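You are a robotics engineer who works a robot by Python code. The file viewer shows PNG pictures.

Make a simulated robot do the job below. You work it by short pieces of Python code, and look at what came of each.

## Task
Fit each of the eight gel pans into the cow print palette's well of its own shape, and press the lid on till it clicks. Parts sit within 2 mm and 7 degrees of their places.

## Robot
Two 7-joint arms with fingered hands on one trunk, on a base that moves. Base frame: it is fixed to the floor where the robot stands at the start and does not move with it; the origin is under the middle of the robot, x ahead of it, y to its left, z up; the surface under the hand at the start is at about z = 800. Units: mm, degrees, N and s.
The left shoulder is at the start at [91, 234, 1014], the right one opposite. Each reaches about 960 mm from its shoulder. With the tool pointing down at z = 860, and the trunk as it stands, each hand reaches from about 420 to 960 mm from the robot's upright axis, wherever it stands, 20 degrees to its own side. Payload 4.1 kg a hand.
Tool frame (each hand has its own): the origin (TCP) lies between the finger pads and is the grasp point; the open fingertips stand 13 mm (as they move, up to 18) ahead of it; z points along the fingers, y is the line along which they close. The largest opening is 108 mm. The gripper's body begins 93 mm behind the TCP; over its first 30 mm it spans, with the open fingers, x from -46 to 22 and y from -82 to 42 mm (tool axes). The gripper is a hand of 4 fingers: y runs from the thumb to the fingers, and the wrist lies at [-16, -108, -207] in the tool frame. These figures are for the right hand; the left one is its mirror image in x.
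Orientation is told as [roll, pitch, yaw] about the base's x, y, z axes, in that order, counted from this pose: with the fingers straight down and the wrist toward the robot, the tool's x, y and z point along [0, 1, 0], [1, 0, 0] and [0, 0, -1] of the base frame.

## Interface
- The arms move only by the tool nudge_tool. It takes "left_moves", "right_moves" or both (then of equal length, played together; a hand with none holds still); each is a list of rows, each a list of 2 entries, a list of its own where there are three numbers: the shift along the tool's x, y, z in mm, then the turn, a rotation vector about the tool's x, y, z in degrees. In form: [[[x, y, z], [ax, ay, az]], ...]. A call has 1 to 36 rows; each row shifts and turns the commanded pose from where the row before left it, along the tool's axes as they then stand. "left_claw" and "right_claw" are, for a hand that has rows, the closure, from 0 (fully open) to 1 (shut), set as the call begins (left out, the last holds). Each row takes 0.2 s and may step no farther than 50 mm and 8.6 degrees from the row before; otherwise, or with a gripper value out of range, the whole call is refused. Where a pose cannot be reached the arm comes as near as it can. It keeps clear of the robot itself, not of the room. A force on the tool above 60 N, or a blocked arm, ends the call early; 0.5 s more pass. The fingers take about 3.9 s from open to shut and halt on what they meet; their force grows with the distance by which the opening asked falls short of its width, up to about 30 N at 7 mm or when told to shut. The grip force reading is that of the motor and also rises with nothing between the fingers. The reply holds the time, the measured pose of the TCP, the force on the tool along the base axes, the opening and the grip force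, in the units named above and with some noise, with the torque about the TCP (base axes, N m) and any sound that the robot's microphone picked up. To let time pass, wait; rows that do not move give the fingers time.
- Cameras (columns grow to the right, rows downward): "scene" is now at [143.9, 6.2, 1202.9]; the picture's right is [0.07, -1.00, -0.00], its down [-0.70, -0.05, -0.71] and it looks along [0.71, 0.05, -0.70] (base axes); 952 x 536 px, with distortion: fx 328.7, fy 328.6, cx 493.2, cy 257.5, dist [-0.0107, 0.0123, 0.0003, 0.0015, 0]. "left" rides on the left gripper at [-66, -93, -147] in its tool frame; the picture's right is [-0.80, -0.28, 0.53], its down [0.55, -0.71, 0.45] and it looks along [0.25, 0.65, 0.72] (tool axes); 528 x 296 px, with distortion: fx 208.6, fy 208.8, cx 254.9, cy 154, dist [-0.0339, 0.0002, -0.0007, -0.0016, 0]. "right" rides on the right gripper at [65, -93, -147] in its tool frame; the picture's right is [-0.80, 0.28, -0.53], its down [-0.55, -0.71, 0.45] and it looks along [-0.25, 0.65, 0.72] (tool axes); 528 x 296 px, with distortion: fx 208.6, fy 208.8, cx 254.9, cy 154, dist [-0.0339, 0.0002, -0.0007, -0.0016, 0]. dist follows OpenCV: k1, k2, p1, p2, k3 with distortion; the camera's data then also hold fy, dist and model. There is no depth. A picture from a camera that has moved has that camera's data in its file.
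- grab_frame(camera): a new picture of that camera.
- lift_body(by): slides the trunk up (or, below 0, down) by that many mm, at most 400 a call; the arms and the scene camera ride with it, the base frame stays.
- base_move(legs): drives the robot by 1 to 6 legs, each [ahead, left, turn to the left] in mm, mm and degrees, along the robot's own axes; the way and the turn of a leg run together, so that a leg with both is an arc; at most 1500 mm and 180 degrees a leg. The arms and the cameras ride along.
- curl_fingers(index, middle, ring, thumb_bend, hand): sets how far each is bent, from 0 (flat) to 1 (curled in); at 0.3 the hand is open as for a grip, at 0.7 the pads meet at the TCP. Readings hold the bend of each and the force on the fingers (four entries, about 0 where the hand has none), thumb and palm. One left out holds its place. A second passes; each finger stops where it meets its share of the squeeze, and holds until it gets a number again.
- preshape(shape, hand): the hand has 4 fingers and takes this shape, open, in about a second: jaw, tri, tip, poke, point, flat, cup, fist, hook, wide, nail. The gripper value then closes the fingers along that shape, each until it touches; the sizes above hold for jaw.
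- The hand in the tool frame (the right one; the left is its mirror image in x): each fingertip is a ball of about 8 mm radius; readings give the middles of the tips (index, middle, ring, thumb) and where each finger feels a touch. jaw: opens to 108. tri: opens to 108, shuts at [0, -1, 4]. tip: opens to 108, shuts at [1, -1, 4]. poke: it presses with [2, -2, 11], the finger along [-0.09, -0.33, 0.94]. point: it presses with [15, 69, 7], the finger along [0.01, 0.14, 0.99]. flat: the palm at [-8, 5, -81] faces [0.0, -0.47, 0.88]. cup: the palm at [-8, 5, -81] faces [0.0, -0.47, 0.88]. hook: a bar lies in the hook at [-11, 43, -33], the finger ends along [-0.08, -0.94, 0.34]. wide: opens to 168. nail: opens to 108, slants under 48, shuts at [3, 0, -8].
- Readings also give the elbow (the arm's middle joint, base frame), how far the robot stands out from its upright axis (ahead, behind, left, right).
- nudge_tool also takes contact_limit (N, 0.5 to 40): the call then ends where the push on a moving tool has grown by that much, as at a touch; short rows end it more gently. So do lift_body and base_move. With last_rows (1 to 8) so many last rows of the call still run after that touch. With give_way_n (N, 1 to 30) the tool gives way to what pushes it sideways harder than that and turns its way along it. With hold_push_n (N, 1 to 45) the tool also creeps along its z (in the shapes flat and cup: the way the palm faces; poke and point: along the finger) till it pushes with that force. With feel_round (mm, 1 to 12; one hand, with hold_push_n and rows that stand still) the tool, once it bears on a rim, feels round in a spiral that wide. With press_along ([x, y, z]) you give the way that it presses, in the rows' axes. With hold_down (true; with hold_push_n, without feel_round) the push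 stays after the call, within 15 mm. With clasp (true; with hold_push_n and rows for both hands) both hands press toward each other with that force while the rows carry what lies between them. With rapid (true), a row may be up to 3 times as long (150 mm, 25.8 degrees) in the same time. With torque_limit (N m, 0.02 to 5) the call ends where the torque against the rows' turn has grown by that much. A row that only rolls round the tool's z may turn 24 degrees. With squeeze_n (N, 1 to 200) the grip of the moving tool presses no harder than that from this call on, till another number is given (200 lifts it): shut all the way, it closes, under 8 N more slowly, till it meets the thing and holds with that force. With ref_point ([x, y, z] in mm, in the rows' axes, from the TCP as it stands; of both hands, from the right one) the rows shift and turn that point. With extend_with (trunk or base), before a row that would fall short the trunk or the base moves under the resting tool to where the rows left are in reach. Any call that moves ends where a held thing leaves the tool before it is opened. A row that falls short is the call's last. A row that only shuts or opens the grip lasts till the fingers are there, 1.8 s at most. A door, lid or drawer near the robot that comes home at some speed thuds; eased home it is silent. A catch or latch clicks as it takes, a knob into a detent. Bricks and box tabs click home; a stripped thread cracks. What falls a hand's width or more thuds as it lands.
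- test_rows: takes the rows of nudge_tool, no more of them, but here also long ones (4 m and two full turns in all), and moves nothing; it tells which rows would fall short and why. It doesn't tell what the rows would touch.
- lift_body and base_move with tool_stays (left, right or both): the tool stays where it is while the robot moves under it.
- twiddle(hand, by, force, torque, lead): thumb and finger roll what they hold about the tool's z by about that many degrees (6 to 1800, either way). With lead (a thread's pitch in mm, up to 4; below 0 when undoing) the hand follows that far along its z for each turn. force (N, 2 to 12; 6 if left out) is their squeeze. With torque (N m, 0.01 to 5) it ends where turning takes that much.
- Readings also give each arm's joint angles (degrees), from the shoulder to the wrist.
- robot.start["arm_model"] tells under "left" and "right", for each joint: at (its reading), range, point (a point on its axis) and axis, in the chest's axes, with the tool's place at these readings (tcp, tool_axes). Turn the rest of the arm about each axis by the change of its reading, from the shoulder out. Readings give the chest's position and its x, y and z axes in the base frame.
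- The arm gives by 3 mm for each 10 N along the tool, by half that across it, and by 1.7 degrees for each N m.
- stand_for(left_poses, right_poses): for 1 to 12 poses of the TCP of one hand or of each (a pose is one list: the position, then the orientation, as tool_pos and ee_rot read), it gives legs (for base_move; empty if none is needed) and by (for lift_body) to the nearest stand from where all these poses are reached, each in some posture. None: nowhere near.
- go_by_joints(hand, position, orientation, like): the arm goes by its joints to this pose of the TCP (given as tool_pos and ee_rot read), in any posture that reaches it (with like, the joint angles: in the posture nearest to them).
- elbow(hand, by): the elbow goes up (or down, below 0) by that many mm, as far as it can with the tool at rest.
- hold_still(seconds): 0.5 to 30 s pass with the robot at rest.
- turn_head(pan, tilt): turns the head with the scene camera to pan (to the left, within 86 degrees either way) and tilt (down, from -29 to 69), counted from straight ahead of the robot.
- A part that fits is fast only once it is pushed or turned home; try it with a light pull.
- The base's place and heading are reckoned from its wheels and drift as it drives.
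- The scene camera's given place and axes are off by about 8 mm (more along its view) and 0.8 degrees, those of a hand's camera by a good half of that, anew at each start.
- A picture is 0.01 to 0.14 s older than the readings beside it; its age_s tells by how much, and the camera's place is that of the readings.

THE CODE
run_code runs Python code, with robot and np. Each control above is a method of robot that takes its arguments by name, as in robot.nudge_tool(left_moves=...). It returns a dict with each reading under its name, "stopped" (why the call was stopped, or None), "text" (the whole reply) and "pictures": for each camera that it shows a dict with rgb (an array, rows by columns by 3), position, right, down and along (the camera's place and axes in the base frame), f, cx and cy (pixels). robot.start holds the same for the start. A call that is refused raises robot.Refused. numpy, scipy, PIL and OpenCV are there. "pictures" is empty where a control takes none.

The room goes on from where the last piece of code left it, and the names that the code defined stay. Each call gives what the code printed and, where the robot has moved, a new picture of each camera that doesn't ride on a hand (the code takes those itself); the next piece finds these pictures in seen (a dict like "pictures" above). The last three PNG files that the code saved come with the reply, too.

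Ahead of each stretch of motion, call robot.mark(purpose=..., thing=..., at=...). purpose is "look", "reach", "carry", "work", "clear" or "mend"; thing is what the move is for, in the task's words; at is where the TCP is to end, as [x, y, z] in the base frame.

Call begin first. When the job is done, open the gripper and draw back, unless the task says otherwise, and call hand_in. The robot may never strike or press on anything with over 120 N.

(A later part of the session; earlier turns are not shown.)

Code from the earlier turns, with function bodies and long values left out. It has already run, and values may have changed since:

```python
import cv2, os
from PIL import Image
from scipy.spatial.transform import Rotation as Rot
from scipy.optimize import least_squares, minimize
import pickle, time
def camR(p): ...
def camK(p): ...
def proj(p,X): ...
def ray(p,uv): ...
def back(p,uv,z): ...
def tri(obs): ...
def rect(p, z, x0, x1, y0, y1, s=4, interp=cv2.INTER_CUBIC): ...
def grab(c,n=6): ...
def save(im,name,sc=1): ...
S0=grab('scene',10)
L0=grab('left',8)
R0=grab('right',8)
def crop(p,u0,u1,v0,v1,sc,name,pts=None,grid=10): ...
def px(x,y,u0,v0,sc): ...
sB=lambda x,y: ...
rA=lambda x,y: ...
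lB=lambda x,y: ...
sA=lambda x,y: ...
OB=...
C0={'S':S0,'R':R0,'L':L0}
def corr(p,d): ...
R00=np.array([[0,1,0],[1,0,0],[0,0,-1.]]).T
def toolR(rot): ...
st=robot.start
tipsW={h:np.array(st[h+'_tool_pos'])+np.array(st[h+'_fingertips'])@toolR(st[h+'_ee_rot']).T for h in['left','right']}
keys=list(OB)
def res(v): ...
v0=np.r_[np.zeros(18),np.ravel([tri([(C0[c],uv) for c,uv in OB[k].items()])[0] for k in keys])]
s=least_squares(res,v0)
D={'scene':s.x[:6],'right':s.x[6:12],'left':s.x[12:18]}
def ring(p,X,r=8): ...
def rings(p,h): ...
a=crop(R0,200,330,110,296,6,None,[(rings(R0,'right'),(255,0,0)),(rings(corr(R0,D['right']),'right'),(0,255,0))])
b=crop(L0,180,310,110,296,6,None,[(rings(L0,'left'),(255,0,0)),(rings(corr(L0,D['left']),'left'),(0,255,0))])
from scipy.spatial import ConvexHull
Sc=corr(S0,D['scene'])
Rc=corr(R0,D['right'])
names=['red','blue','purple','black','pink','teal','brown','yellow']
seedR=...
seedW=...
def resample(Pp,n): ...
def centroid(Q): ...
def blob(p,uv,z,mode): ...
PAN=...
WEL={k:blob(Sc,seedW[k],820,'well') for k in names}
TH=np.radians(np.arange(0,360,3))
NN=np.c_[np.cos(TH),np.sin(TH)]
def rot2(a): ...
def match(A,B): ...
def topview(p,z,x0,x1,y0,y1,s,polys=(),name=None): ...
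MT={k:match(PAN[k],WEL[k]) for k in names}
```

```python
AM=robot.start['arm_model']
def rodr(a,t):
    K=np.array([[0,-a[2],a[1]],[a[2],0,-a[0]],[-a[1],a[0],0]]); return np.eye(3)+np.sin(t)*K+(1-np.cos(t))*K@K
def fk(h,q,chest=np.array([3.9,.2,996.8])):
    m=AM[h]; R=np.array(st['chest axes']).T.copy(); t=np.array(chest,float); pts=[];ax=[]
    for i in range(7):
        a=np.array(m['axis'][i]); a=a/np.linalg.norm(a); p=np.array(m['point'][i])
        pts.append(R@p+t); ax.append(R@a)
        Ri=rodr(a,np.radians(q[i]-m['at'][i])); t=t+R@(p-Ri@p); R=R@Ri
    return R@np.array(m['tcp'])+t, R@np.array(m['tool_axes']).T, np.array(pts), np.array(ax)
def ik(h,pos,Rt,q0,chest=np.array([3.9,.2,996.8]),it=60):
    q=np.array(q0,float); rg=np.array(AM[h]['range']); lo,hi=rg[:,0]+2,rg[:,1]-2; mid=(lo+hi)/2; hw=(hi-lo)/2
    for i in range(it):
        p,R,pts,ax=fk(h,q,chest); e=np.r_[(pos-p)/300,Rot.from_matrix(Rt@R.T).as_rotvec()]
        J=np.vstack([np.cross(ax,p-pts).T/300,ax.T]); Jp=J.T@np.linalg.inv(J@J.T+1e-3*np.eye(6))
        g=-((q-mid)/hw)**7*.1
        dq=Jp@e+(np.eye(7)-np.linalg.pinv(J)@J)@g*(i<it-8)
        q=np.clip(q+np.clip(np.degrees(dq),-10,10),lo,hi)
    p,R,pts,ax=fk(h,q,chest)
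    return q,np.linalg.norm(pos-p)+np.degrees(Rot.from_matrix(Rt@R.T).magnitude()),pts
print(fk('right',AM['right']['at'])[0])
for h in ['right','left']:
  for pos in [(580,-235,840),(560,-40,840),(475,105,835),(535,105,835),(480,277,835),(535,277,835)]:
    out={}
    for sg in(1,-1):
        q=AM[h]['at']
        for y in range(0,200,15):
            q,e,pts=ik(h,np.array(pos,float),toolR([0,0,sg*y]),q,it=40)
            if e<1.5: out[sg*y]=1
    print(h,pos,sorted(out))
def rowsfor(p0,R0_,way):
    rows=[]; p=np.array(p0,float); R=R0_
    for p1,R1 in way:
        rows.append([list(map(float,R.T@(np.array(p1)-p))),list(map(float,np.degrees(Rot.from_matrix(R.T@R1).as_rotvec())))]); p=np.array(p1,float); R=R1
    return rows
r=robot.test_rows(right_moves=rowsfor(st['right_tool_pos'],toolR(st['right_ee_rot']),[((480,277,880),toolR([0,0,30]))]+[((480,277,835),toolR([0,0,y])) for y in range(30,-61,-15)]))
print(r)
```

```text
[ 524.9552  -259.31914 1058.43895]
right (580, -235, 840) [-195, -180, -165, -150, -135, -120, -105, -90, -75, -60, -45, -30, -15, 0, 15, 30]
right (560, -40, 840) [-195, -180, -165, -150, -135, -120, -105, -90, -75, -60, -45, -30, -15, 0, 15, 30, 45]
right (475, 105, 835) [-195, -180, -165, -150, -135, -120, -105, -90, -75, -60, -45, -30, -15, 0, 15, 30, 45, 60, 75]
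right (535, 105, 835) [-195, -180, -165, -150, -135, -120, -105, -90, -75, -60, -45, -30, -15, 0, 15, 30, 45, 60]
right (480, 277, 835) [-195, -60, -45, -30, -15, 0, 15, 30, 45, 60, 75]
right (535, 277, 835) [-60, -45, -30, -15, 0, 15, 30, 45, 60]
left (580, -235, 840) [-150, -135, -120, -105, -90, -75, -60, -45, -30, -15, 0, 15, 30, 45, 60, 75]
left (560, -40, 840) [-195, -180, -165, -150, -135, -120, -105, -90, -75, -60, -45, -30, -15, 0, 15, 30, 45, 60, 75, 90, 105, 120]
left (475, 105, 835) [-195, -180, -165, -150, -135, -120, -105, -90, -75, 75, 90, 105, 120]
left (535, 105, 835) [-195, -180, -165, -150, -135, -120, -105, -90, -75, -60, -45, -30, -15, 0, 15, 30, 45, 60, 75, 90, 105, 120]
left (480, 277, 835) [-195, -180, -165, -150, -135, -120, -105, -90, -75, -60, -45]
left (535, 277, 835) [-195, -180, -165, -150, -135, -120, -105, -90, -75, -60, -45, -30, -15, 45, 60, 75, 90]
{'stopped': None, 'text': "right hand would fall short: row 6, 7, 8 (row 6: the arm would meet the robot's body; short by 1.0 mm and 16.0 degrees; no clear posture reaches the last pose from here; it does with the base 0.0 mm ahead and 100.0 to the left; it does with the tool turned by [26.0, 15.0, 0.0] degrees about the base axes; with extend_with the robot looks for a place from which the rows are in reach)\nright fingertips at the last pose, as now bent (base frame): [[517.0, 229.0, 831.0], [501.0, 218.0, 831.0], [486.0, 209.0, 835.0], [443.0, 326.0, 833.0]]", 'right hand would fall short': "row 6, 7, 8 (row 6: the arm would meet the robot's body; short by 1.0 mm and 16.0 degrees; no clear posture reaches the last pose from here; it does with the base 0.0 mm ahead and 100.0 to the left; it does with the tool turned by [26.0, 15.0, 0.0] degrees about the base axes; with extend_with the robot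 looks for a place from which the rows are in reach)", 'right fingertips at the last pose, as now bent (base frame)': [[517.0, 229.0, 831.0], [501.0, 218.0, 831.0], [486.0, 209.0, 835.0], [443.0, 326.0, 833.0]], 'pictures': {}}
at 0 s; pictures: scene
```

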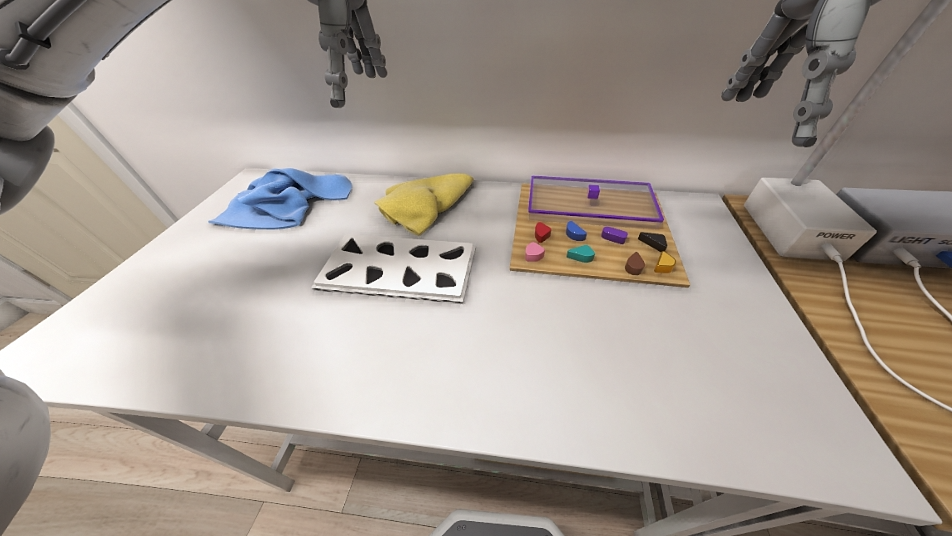

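```python
import re
PC={k:centroid(PAN[k])[0] for k in names}; WC={k:centroid(WEL[k])[0] for k in names}
CUR=dict(st)
def shortrows(r):
    m=re.search(r'fall short: row ([\d, ]+)\((.*)',r['text'])
    if not m: return [],''
    return [int(x) for x in m.group(1).replace(',',' ').split()],m.group(2)[:70]
def yawrange(h,xy,y0,z=836):
    o=[]
    for sg in(-1,1):
        ys=[y0+sg*10*i for i in range(0,22)]
        way=[((xy[0],xy[1],880),toolR([0,0,y0]))]+[((xy[0],xy[1],z),toolR([0,0,y])) for y in ys]
        r=robot.test_rows(**{h+'_moves':rowsfor(CUR[h+'_tool_pos'],toolR(CUR[h+'_ee_rot']),way)})
        s_,why=shortrows(r)
        o.append((ys[max(s_[0]-3,0)] if s_ else ys[-1],why if s_ else r['text'][:40]))
    return o
t=time.time()
for h in['left','right']:
    for k in ['black','purple','red']:
        print(h,k,'pan',yawrange(h,PC[k],-30 if h=='left' else 0))
        print(h,k,'well',yawrange(h,WC[k],-50 if h=='left' else 30))
print(time.time()-t)
for h,q0 in [('right',AM['right']['at']),('right',[78.5,74.4,-28.7,109,82,-104,48]),('left',AM['left']['at'])]:
  for pos in [(580,-200,840),(500,220,835)]:
    print(h,pos)
    for sg in(1,-1):
        q=q0
        for y in range(0,200,15):
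            q,e,pts=ik(h,np.array(pos,float),toolR([0,0,sg*y]),q,it=40)
            if y%45==0 and e<3: print('   ',sg*y,q.round(),pts[3].round())
```

```text
left black pan [(-150, "row 15: the arm would meet the robot's body; short by 1.0 mm and 12.0 "), (0, 'row 6: the arm would meet the other arm; short by 0.0 mm and 13.0 degr')]
left black well [(-250, 'row 23: joint 6, 7 at its end (1 is at the shoulder); short by 1.0 mm '), (130, 'row 21: joint 3, 7 at its end (1 is at the shoulder); short by 1.0 mm ')]
left purple pan [(-170, 'row 17: joint 6 at its end (1 is at the shoulder); short by 1.0 mm and'), (40, 'row 10: the arm would meet the other arm; short by 1.0 mm and 11.0 deg')]
left purple well [(-260, 'every row is in reach\nleft fingertips at'), (-40, 'row 4: joint 4 at its end (1 is at the shoulder); short by 1.0 mm and ')]
left red pan [(-240, 'every row is in reach\nleft fingertips at'), (110, "row 17: the arm would meet the robot's body; short by 1.0 mm and 13.0 ")]
left red well [(-70, 'row 5: joint 3 at its end (1 is at the shoulder); short by 1.0 mm and '), (-40, 'row 4: joint 3, 4 at its end (1 is at the shoulder); short by 2.0 mm a')]
right black pan [(-210, 'every row is in reach\nright fingertips a'), (40, 'row 7: joint 7 at its end (1 is at the shoulder); short by 1.0 mm and ')]
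right black well [(-20, "row 8: the arm would meet the robot's body; short by 0.0 mm and 13.0 d"), (70, 'row 7: joint 7 at its end (1 is at the shoulder); short by 0.0 mm and ')]
right purple pan [(-210, 'every row is in reach\nright fingertips a'), (40, 'row 7: joint 7 at its end (1 is at the shoulder); short by 1.0 mm and ')]
right purple well [(-20, "row 8: the arm would meet the robot's body; short by 0.0 mm and 13.0 d"), (80, 'row 8: joint 7 at its end (1 is at the shoulder); short by 1.0 mm and ')]
right red pan [(-210, 'every row is in reach\nright fingertips a'), (50, 'row 8: joint 7 at its end (1 is at the shoulder); short by 0.0 mm and ')]
right red well [(-80, 'row 14: the arm would meet the other arm; short by 0.0 mm and 4.0 degr'), (150, "row 15: the arm would meet the robot's body; short by 0.0 mm and 8.0 d")]
36.59887623786926
right (580, -200, 840)
    0 [  71.   68.  -54.  116. -117.   82. -117.] [ 344. -523. 1029.]
    180 [ 109.   46. -128.   71.  -32.   96.   23.] [ 426. -354. 1166.]
    0 [  71.   68.  -54.  116. -117.   82. -117.] [ 344. -523. 1029.]
    -45 [ 104.   59.  -95.  109. -106.   90.  -64.] [ 390. -430. 1161.]
    -90 [ 114.   46. -114.   92.  -80.   95.  -33.] [ 413. -346. 1198.]
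    -135 [ 111.   43. -119.   76.  -57.  102.   -6.] [ 430. -332. 1173.]
    -180 [ 103.   48. -114.   70.  -40.  101.   29.] [ 429. -376. 1133.]
right (500, 220, 835)
    0 [ 109.   10.  -80.   85. -110.   86.  -80.] [ 444. -114. 1121.]
    45 [ 109.   20.  -87.   91. -102.   52. -122.] [ 453. -183. 1144.]
    0 [ 109.   10.  -80.   85. -110.   86.  -80.] [ 444. -114. 1121.]
    -45 [ 125.   -3. -102.   63.  -76.   91.  -52.] [ 377.  -19. 1171.]
    -90 [ 123.  -13. -115.   36.  -50.  108.  -31.] [ 360.   28. 1117.]
    -180 [ 108.   -4. -111.   34.  -19.  101.   50.] [ 423.  -43. 1069.]
right (580, -200, 840)
    0 [ 63.  66. -57. 135.  52. -88.  81.] [ 339. -527.  987.]
    45 [ 65.  75. -57. 129.  77. -57.  27.] [ 301. -556. 1023.]
    90 [ 65.  67. -49. 111. 113. -70. -35.] [ 337. -529. 1004.]
    135 [ 76.  58. -58.  93. 129. -95. -79.] [ 394. -470. 1025.]
    180 [  97.   50.  -88.   87.  136. -104. -125.] [ 427. -393. 1116.]
    0 [ 63.  66. -57. 135.  52. -88.  81.] [ 339. -527.  987.]
    -45 [100.  61. -97. 132.  70. -94. 136.] [ 386. -448. 1139.]
    -90 [ 121.   45. -119.  115.  106.  -87.  167.] [ 397. -326. 1236.]
right (500, 220, 835)
    0 [105.  11. -84. 107.  65. -91. 120.] [ 455. -130. 1096.]
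    45 [103.  22. -88. 113.  58. -60.  81.] [ 466. -204. 1102.]
    90 [101.  24. -84. 104.  93. -41.  12.] [ 467. -223. 1101.]
    135 [ 89.  11. -60.  80. 113. -78. -50.] [ 470. -165. 1005.]
    180 [ 101.   -2.  -68.   51.  128. -104. -101.] [ 433.  -58. 1053.]
    0 [105.  11. -84. 107.  65. -91. 120.] [ 455. -130. 1096.]
    -45 [ 130.   -2. -101.   87.  107.  -85.  149.] [ 361.  -17. 1198.]
    -90 [ 131.  -14. -109.   56.  138. -100.  167.] [ 327.   46. 1154.]
    -180 [  98.   -3.  -61.   52.  122. -107.  -98.] [ 435.  -60. 1033.]
left (580, -200, 840)
    0 [100.  13. -82.  98.  61. -89. 107.] [ 465.  159. 1070.]
    45 [ 122.    1. -101.   78.   99.  -89.  140.] [ 396.   44. 1164.]
    90 [ 119.  -17. -107.   36.  123. -110.  156.] [ 355.  -40. 1091.]
    0 [100.  13. -82.  98.  61. -89. 107.] [ 465.  159. 1070.]
    -45 [ 98.  24. -85. 103.  63. -58.  66.] [ 471.  227. 1080.]
    -90 [ 93.  23. -74.  90.  98. -53.  -6.] [ 475.  230. 1050.]
    -135 [ 91.   8. -57.  60. 114. -87. -64.] [ 464.  140. 1016.]
left (500, 220, 835)
    -45 [ 47.  80. -39. 142.  75. -62.  30.] [242. 589. 993.]
    -90 [ 51.  74. -35. 126. 112. -71. -29.] [279. 569. 981.]
    -135 [ 66.  66. -48. 112. 129. -92. -72.] [ 345.  524. 1006.]
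    -180 [  93.   61.  -82.  107.  136. -100. -115.] [ 390.  458. 1109.]
at 0 s; pictures: scene
```

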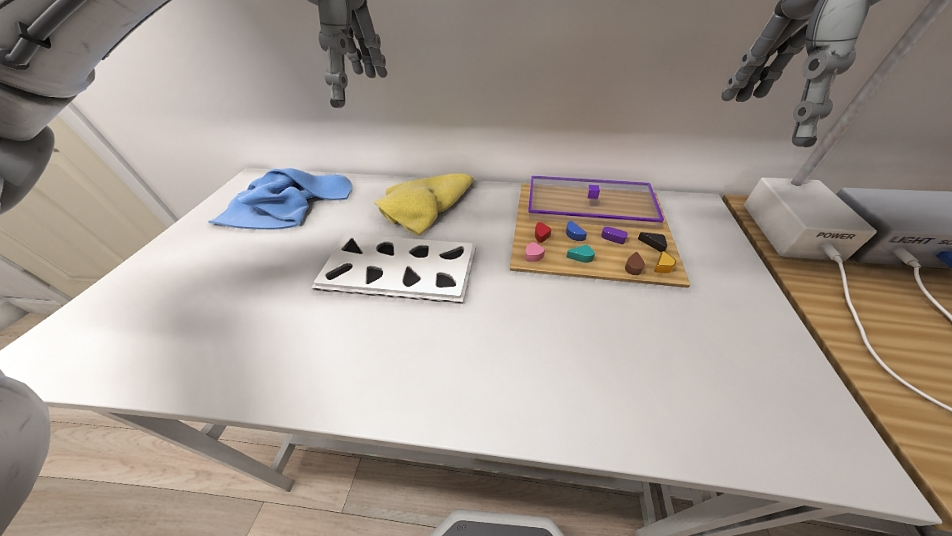

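```python
from scipy.spatial import HalfspaceIntersection
def from_support(h,n=120):
    I=HalfspaceIntersection(np.c_[NN,-h],np.zeros(2)).intersections
    return resample(I[ConvexHull(I).vertices],n)
SH={k:from_support(((WEL[k]-WC[k])@NN.T).max(0)-.5) for k in names}   # shape in the well's orientation
PP={k:np.r_[PC[k],-MT[k][1]] for k in names}
PP['brown'][:2]=[521.5,-188.5]; PP['black'][:2]=[580.5,-235.5]
def place(k,pose): return SH[k]@rot2(pose[2]).T+pose[:2]
def contact(Q,x,sg,r=8):
    m=np.abs(Q[:,0]-x)<r-1e-3
    if not m.any(): return None
    q=Q[m]; y=q[:,1]*sg+np.sqrt(r*r-(q[:,0]-x)**2); i=y.argmax(); c=np.array([x,y[i]*sg]); return c,q[i],(q[i]-c)/r
def geval(k,yaw,dx,fx=(9,-10),tx=0):
    Q=resample(place(k,np.r_[0,0,PP[k][2]]),600); R=toolR([0,0,yaw]); Q=Q@R[:2,:2]+[dx,0]
    cs=[contact(Q,fx[0],1),contact(Q,fx[1],1),contact(Q,tx,-1)]
    if any(c is None for c in cs): return 99,None
    # equal finger forces along y, free lateral forces: least worst friction angle
    a,b=np.meshgrid(np.linspace(-.8,.8,81),np.linspace(-.8,.8,81)); a=np.linspace(-.9,.9,181)
    r1=cs[0][1]-cs[2][1]; r2=cs[1][1]-cs[2][1]
    b=(-.5*r1[0]-.5*r2[0]-r1[1]*a)/r2[1]
    F=[np.c_[a,-.5+0*a],np.c_[b,-.5+0*a],np.c_[-a-b,1+0*a]]
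    ang=np.max([np.degrees(np.arccos(np.clip(f@c[2]/np.linalg.norm(f,axis=1),-1,1))) for f,c in zip(F,cs)],0)
    return ang.min(),cs
for k in names:
    out=[]
    for yaw in range(-180,180,10):
        sc=[(max(geval(k,yaw,dx+e)[0] for e in(-1.5,0,1.5)),dx) for dx in np.arange(-6,6.1,1.5)]
        b=min(sc)
        if b[0]<16:
            cs=geval(k,yaw,b[1])[1]; out.append(f"{yaw}:{b[0]:.0f}(dx{b[1]:.1f},n{[int(np.degrees(np.arcsin(c[2][0]))) for c in cs]})")
    print(k,MT[k][1],' '.join(out))
```

```text
red -132.0 -180:15(dx3.0,n[-40, 56, -11]) -170:12(dx1.5,n[-37, 39, -3]) -160:13(dx-1.5,n[-30, 10, 0]) -110:12(dx1.5,n[-13, 19, 7]) -100:6(dx-1.5,n[-36, 28, -1]) -90:7(dx0.0,n[-29, 38, -5]) -80:15(dx3.0,n[-24, 48, 2]) -70:9(dx1.5,n[-28, 41, 6]) -60:7(dx0.0,n[-20, 25, -2]) 0:8(dx-1.5,n[-32, 38, -2]) 10:16(dx-3.0,n[-53, 42, 1]) 40:12(dx4.5,n[-35, 44, 10]) 50:6(dx4.5,n[-28, 23, 1]) 60:9(dx4.5,n[-17, 10, -1]) 70:6(dx3.0,n[-13, 6, -1]) 80:10(dx1.5,n[-8, 4, -5]) 90:15(dx0.0,n[-26, 12, -3]) 100:11(dx-1.5,n[-16, 22, 0]) 110:9(dx-3.0,n[-9, 25, 1]) 120:13(dx-6.0,n[-14, 17, -7]) 130:7(dx-4.5,n[-12, 12, 0]) 140:7(dx-3.0,n[-15, 23, -1]) 150:11(dx-1.5,n[-21, 32, -9])
blue 86.5 -150:8(dx-4.5,n[-28, 26, -2]) -60:10(dx-6.0,n[-9, -6, -5]) -50:6(dx1.5,n[0, 3, 2]) -40:14(dx6.0,n[10, 13, 8]) 40:12(dx4.5,n[-30, 40, 0]) 120:9(dx4.5,n[-12, 29, 6]) 130:6(dx0.0,n[-18, 16, -3])
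purple -109.0 -120:13(dx-1.5,n[-21, 26, -8]) -110:15(dx0.0,n[-28, 25, 6]) -30:13(dx4.5,n[-6, 1, 7]) -20:6(dx-3.0,n[-8, 6, -2]) 60:10(dx-1.5,n[-35, 40, 0]) 70:8(dx0.0,n[-35, 30, -4]) 80:12(dx1.5,n[-30, 27, 5]) 150:10(dx3.0,n[-6, 9, 7]) 160:5(dx0.0,n[2, 2, -2])
black 179.0 -180:9(dx-6.0,n[-35, 46, -10]) -130:10(dx4.5,n[-28, 27, 5]) -50:5(dx1.5,n[-39, 39, 3]) -40:9(dx0.0,n[-28, 15, -7]) 40:15(dx-6.0,n[-47, 47, 0]) 70:12(dx3.0,n[-63, 56, 8]) 80:9(dx6.0,n[-52, 46, 1]) 130:12(dx-4.5,n[-2, -3, -1]) 140:10(dx-6.0,n[7, 7, 4])
pink -40.5 -180:14(dx0.0,n[-22, 6, -2]) -170:15(dx-3.0,n[-30, 5, -5]) -160:8(dx-3.0,n[-24, 15, 1]) -150:11(dx-4.5,n[-18, 15, -2]) -140:7(dx-3.0,n[-17, 19, 4]) -130:5(dx-3.0,n[-20, 25, -3]) -120:12(dx-1.5,n[-14, 21, -10]) -110:10(dx-1.5,n[-30, 29, -1]) -100:8(dx0.0,n[-29, 35, 4]) -90:5(dx0.0,n[-40, 41, -4]) -80:13(dx3.0,n[-31, 45, -2]) -60:16(dx3.0,n[-17, 31, 1]) -50:7(dx1.5,n[-9, 17, 0]) -40:9(dx-1.5,n[-8, 6, -6]) -30:13(dx-3.0,n[-23, 13, 2]) -20:14(dx-4.5,n[-41, 20, 3]) 0:8(dx-3.0,n[-44, 34, 4]) 10:9(dx-3.0,n[-36, 27, -5]) 20:9(dx0.0,n[-27, 34, 0]) 30:8(dx0.0,n[-18, 18, -4]) 40:7(dx1.5,n[-15, 17, 0]) 50:12(dx3.0,n[-16, 25, -3]) 60:10(dx4.5,n[-18, 22, 0]) 70:6(dx3.0,n[-14, 26, 0]) 90:14(dx0.0,n[-7, 28, 1]) 100:9(dx-3.0,n[-22, 14, -4]) 110:13(dx-4.5,n[-37, 24, 0]) 130:12(dx-3.0,n[-48, 32, 6]) 140:4(dx0.0,n[-41, 42, 0]) 150:11(dx3.0,n[-34, 52, -4]) 170:12(dx3.0,n[-14, 29, -2])
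teal -68.0 -170:10(dx-6.0,n[-21, 23, 5]) -160:5(dx-6.0,n[-19, 26, 2]) -150:10(dx-6.0,n[-25, 26, -6]) -90:12(dx1.5,n[-24, 34, 0]) -20:8(dx3.0,n[-37, 37, 3]) -10:7(dx3.0,n[-33, 34, 0]) 0:10(dx4.5,n[-22, 34, -3]) 10:14(dx4.5,n[-12, 29, -4]) 80:11(dx-3.0,n[-51, 53, -7]) 100:13(dx0.0,n[-58, 41, 13]) 110:10(dx3.0,n[-48, 41, 5]) 120:14(dx4.5,n[-40, 26, 5]) 170:13(dx-6.0,n[-26, 9, -6])
brown -116.0 -140:14(dx1.5,n[-30, 17, 7]) -130:6(dx3.0,n[-25, 23, 2]) -120:7(dx3.0,n[-25, 21, -5]) -110:10(dx4.5,n[-18, 24, -1]) -100:11(dx3.0,n[-21, 27, 2]) -90:12(dx0.0,n[-10, 17, -5]) -80:11(dx-1.5,n[-1, 13, 0]) -70:15(dx-4.5,n[3, 10, -8]) -30:10(dx-1.5,n[-34, 48, -2]) -20:9(dx0.0,n[-45, 56, -6]) -10:12(dx1.5,n[-53, 54, -1]) 0:13(dx1.5,n[-44, 37, 3]) 50:16(dx-1.5,n[-13, 6, 2]) 60:15(dx-1.5,n[-23, 12, 6]) 70:9(dx-4.5,n[-31, 20, 1]) 80:8(dx-4.5,n[-27, 26, -1]) 90:6(dx-4.5,n[-28, 29, -4]) 100:11(dx-3.0,n[-19, 31, -3]) 110:12(dx-3.0,n[-22, 18, -9]) 170:14(dx-3.0,n[-36, 17, -2])
yellow 46.5 -130:14(dx3.0,n[-14, 40, 11]) -120:4(dx0.0,n[-22, 19, 1]) -110:12(dx-1.5,n[-27, 19, -8]) -50:13(dx-1.5,n[0, 15, 0]) -40:8(dx-4.5,n[-20, 21, -2]) -10:15(dx-1.5,n[-55, 42, 7]) 0:10(dx0.0,n[-58, 46, -1]) 10:6(dx3.0,n[-48, 49, 0]) 20:10(dx1.5,n[-41, 25, -1]) 30:15(dx4.5,n[-32, 29, 13]) 50:13(dx-3.0,n[-12, -8, -6]) 60:4(dx-1.5,n[-2, 1, 1]) 70:11(dx0.0,n[5, 8, 0]) 90:14(dx-4.5,n[-17, 28, -10]) 100:15(dx-1.5,n[-12, 38, -7]) 110:9(dx-3.0,n[-39, 47, -6]) 120:6(dx-1.5,n[-52, 55, -1]) 130:15(dx-4.5,n[-47, 23, -11]) 160:10(dx4.5,n[-18, 26, 1]) 170:13(dx1.5,n[-17, -2, -5])
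at 0 s; pictures: none, as the robot has not moved
```

```python
from scipy.interpolate import PchipInterpolator
LOG=[]
def upd(r):
    global CUR
    CUR=dict(CUR); CUR.update({k:v for k,v in r.items() if k!='pictures'}); LOG.append({k:v for k,v in r.items() if k!='pictures'}); return r
YAW={'left':0.,'right':0.}
def pose(h):
    e=np.array(CUR[h+'_ee_rot'],float); e[2]=YAW[h]+(e[2]-YAW[h]+180)%360-180
    return np.r_[CUR[h+'_tool_pos'],e]
def path(way,vmax=36,wmax=7.5,n=None):
    W=np.array(way,float); d=np.maximum(np.linalg.norm(np.diff(W[:,:3],axis=0),axis=1)/vmax,np.linalg.norm(np.diff(W[:,3:],axis=0),axis=1)/wmax)+1e-6
    s_=np.r_[0,np.cumsum(d)]; F=PchipInterpolator(s_,W)(np.linspace(0,s_[-1],600))
    d=np.maximum(np.linalg.norm(np.diff(F[:,:3],axis=0),axis=1)/vmax,np.linalg.norm(np.diff(F[:,3:],axis=0),axis=1)/wmax)+1e-9
    s_=np.r_[0,np.cumsum(d)]
    if n is None: n=int(np.ceil(s_[-1]+2))
    w=np.minimum(1,np.minimum(np.arange(1,n+1),np.arange(n,0,-1))/3.); t=np.cumsum(w)/w.sum()*s_[-1]
    return np.array([np.interp(t,s_,F[:,j]) for j in range(6)]).T
def torows(p0,Pth): return rowsfor(p0[:3],toolR(p0[3:]),[(q[:3],toolR(q[3:])) for q in Pth])
def plan(vmax=36,wmax=7.5,n=None,**ways):
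    n=max([len(path([pose(h)]+w,vmax,wmax)) for h,w in ways.items()]+[n or 0])
    return {h+'_moves':torows(pose(h),path([pose(h)]+w,vmax,wmax,n)) for h,w in ways.items()}
def show(r,hs):
    print('t',r.get('time_s'),'stopped',r['stopped'],{k:v for k,v in r.items() if k not in st and k!='pictures'})
    for h in hs: print(' ',h,*[f"{k}={r.get(h+'_'+k)}" for k in['tool_pos','ee_rot','wrist_force','moment','gripper_width','grasp_force','finger forces','fingertips','joint angles']])
def go(ways,vmax=36,wmax=7.5,n=None,test=True,**kw):
    pl=plan(vmax,wmax,n,**ways)
    if test:
        t=robot.test_rows(**pl)['text']
        if 'fall short' in t: print(t); raise RuntimeError('short')
    r=upd(robot.nudge_tool(**pl,**kw))
    for h,w in ways.items(): YAW[h]=w[-1][5]
    show(r,ways); return r
ways={'right':[[540,-40,940,0,0,33],[540.5,-30,895,0,0,35]],'left':[[600,380,920,0,0,-90]]}
t=robot.test_rows(**plan(**ways))['text']; print(t)
if 'fall short' not in t:
    robot.mark(purpose='reach',thing='pink gel pan',at=[540.5,-30,832])
    show(upd(robot.preshape(shape='tri',hand='right')),['right'])
    r=go(ways,test=False,right_claw=0.56)
    print(r['text'])
    S1=grab('scene',3);R1=grab('right',3);L1=grab('left',3)
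    for p in(S1,R1,L1): p['read']=dict(CUR)
    save(R1['rgb'],'a.png',3); save(L1['rgb'],'b.png',3)
```

```text
every row is in reach
left fingertips at the last pose, as now bent (base frame): [[590.0, 319.0, 916.0], [609.0, 318.0, 916.0], [627.0, 318.0, 920.0], [606.0, 441.0, 918.0]]
right fingertips at the last pose, as now bent (base frame): [[585.0, 13.0, 891.0], [596.0, -2.0, 891.0], [607.0, -17.0, 896.0], [494.0, -70.0, 893.0]]
t 0.9 stopped None {}
  right tool_pos=[529.1, -260.7, 1055.8] ee_rot=[0.1, 0.1, 0.0] wrist_force=[0.4, -0.1, 0.0] moment=[0.0, -0.03, 0.03] gripper_width=105.6 grasp_force=0.0 finger forces=[0.0, 0.1, 0.1, 0.1, 0.1, 0.1] fingertips=[[10.2, 62.2, 4.0], [-9.9, 62.5, 3.7], [-27.6, -8.6, -57.8], [-6.9, -60.8, 2.3]] joint angles=[78.5, 74.4, -28.7, 108.9, -97.8, 104.2, -131.8]
t 5.2 stopped None {"left joints allow a turn about the tool's z of": [120.0, -240.0], "right joints allow a turn about the tool's z of": [350.0, -20.0]}
  right tool_pos=[539.2, -27.8, 897.0] ee_rot=[0.1, 0.1, 34.8] wrist_force=[-0.5, 0.4, -0.5] moment=[-0.02, 0.01, 0.0] gripper_width=47.5 grasp_force=0.1 finger forces=[0.0, 0.1, 0.0, 0.0, 0.0, 0.0] fingertips=[[9.3, 31.9, 3.7], [-9.9, 30.5, 4.8], [-27.4, -6.9, -59.9], [-2.5, -31.6, 2.7]] joint angles=[75.4, 47.5, -45.0, 112.8, -109.6, 84.8, -138.7]
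  left tool_pos=[597.4, 383.1, 919.5] ee_rot=[0.2, 0.1, -90.2] wrist_force=[-0.9, 0.0, 0.2] moment=[0.02, 0.03, 0.02] gripper_width=107.5 grasp_force=0.0 finger forces=[0.1, 0.1, 0.0, 0.0, 0.0, 0.0] fingertips=[[-8.9, 60.7, 3.5], [10.0, 62.6, 4.0], [27.9, 62.0, 0.2], [6.4, -60.7, 2.0]] joint angles=[56.3, 70.9, -22.3, 91.2, 117.8, -99.1, -50.4]
time_s: 5.2
left_tool_pos: [597.4, 383.1, 919.5]
left_ee_rot: [0.2, 0.1, -90.2]
left_wrist_force: [-0.9, 0.0, 0.2]
left_moment: [0.02, 0.03, 0.02]
left_gripper_width: 107.5
left_grasp_force: 0.0
left_shape: jaw
left_bend: [0.3, 0.3, 0.3, 0.3]
left_finger forces: [0.1, 0.1, 0.0, 0.0, 0.0, 0.0]
left_fingertips: [[-8.9, 60.7, 3.5], [10.0, 62.6, 4.0], [27.9, 62.0, 0.2], [6.4, -60.7, 2.0]]
left_joint angles: [56.3, 70.9, -22.3, 91.2, 117.8, -99.1, -50.4]
left_elbow: [300.3, 555.1, 992.2]
right_tool_pos: [539.2, -27.8, 897.0]
right_ee_rot: [0.1, 0.1, 34.8]
right_wrist_force: [-0.5, 0.4, -0.5]
right_moment: [-0.02, 0.01, 0.0]
right_gripper_width: 47.5
right_grasp_force: 0.1
right_shape: tri
right_bend: [0.52, 0.53, 0.95, 0.52]
right_finger forces: [0.0, 0.1, 0.0, 0.0, 0.0, 0.0]
right_fingertips: [[9.3, 31.9, 3.7], [-9.9, 30.5, 4.8], [-27.4, -6.9, -59.9], [-2.5, -31.6, 2.7]]
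right_joint angles: [75.4, 47.5, -45.0, 112.8, -109.6, 84.8, -138.7]
right_elbow: [429.1, -420.3, 1003.5]
left joints allow a turn about the tool's z of: [120.0, -240.0]
right joints allow a turn about the tool's z of: [350.0, -20.0]
trunk travel left (down, up): [-503.0, 437.0]
robot x, y, heading: [3.1, -2.6, 0.0]
stands out: [664.0, 289.0, 636.0, 496.0]
chest position: [5.0, 1.7, 998.7]
chest axes: [[1.0, 0.0, -0.0041], [0.0, 1.0, -0.0011], [0.0041, 0.0011, 1.0]]
head pan, tilt: [4.1, 44.3]
at 5 s; pictures: scene, a.png, b.png
```

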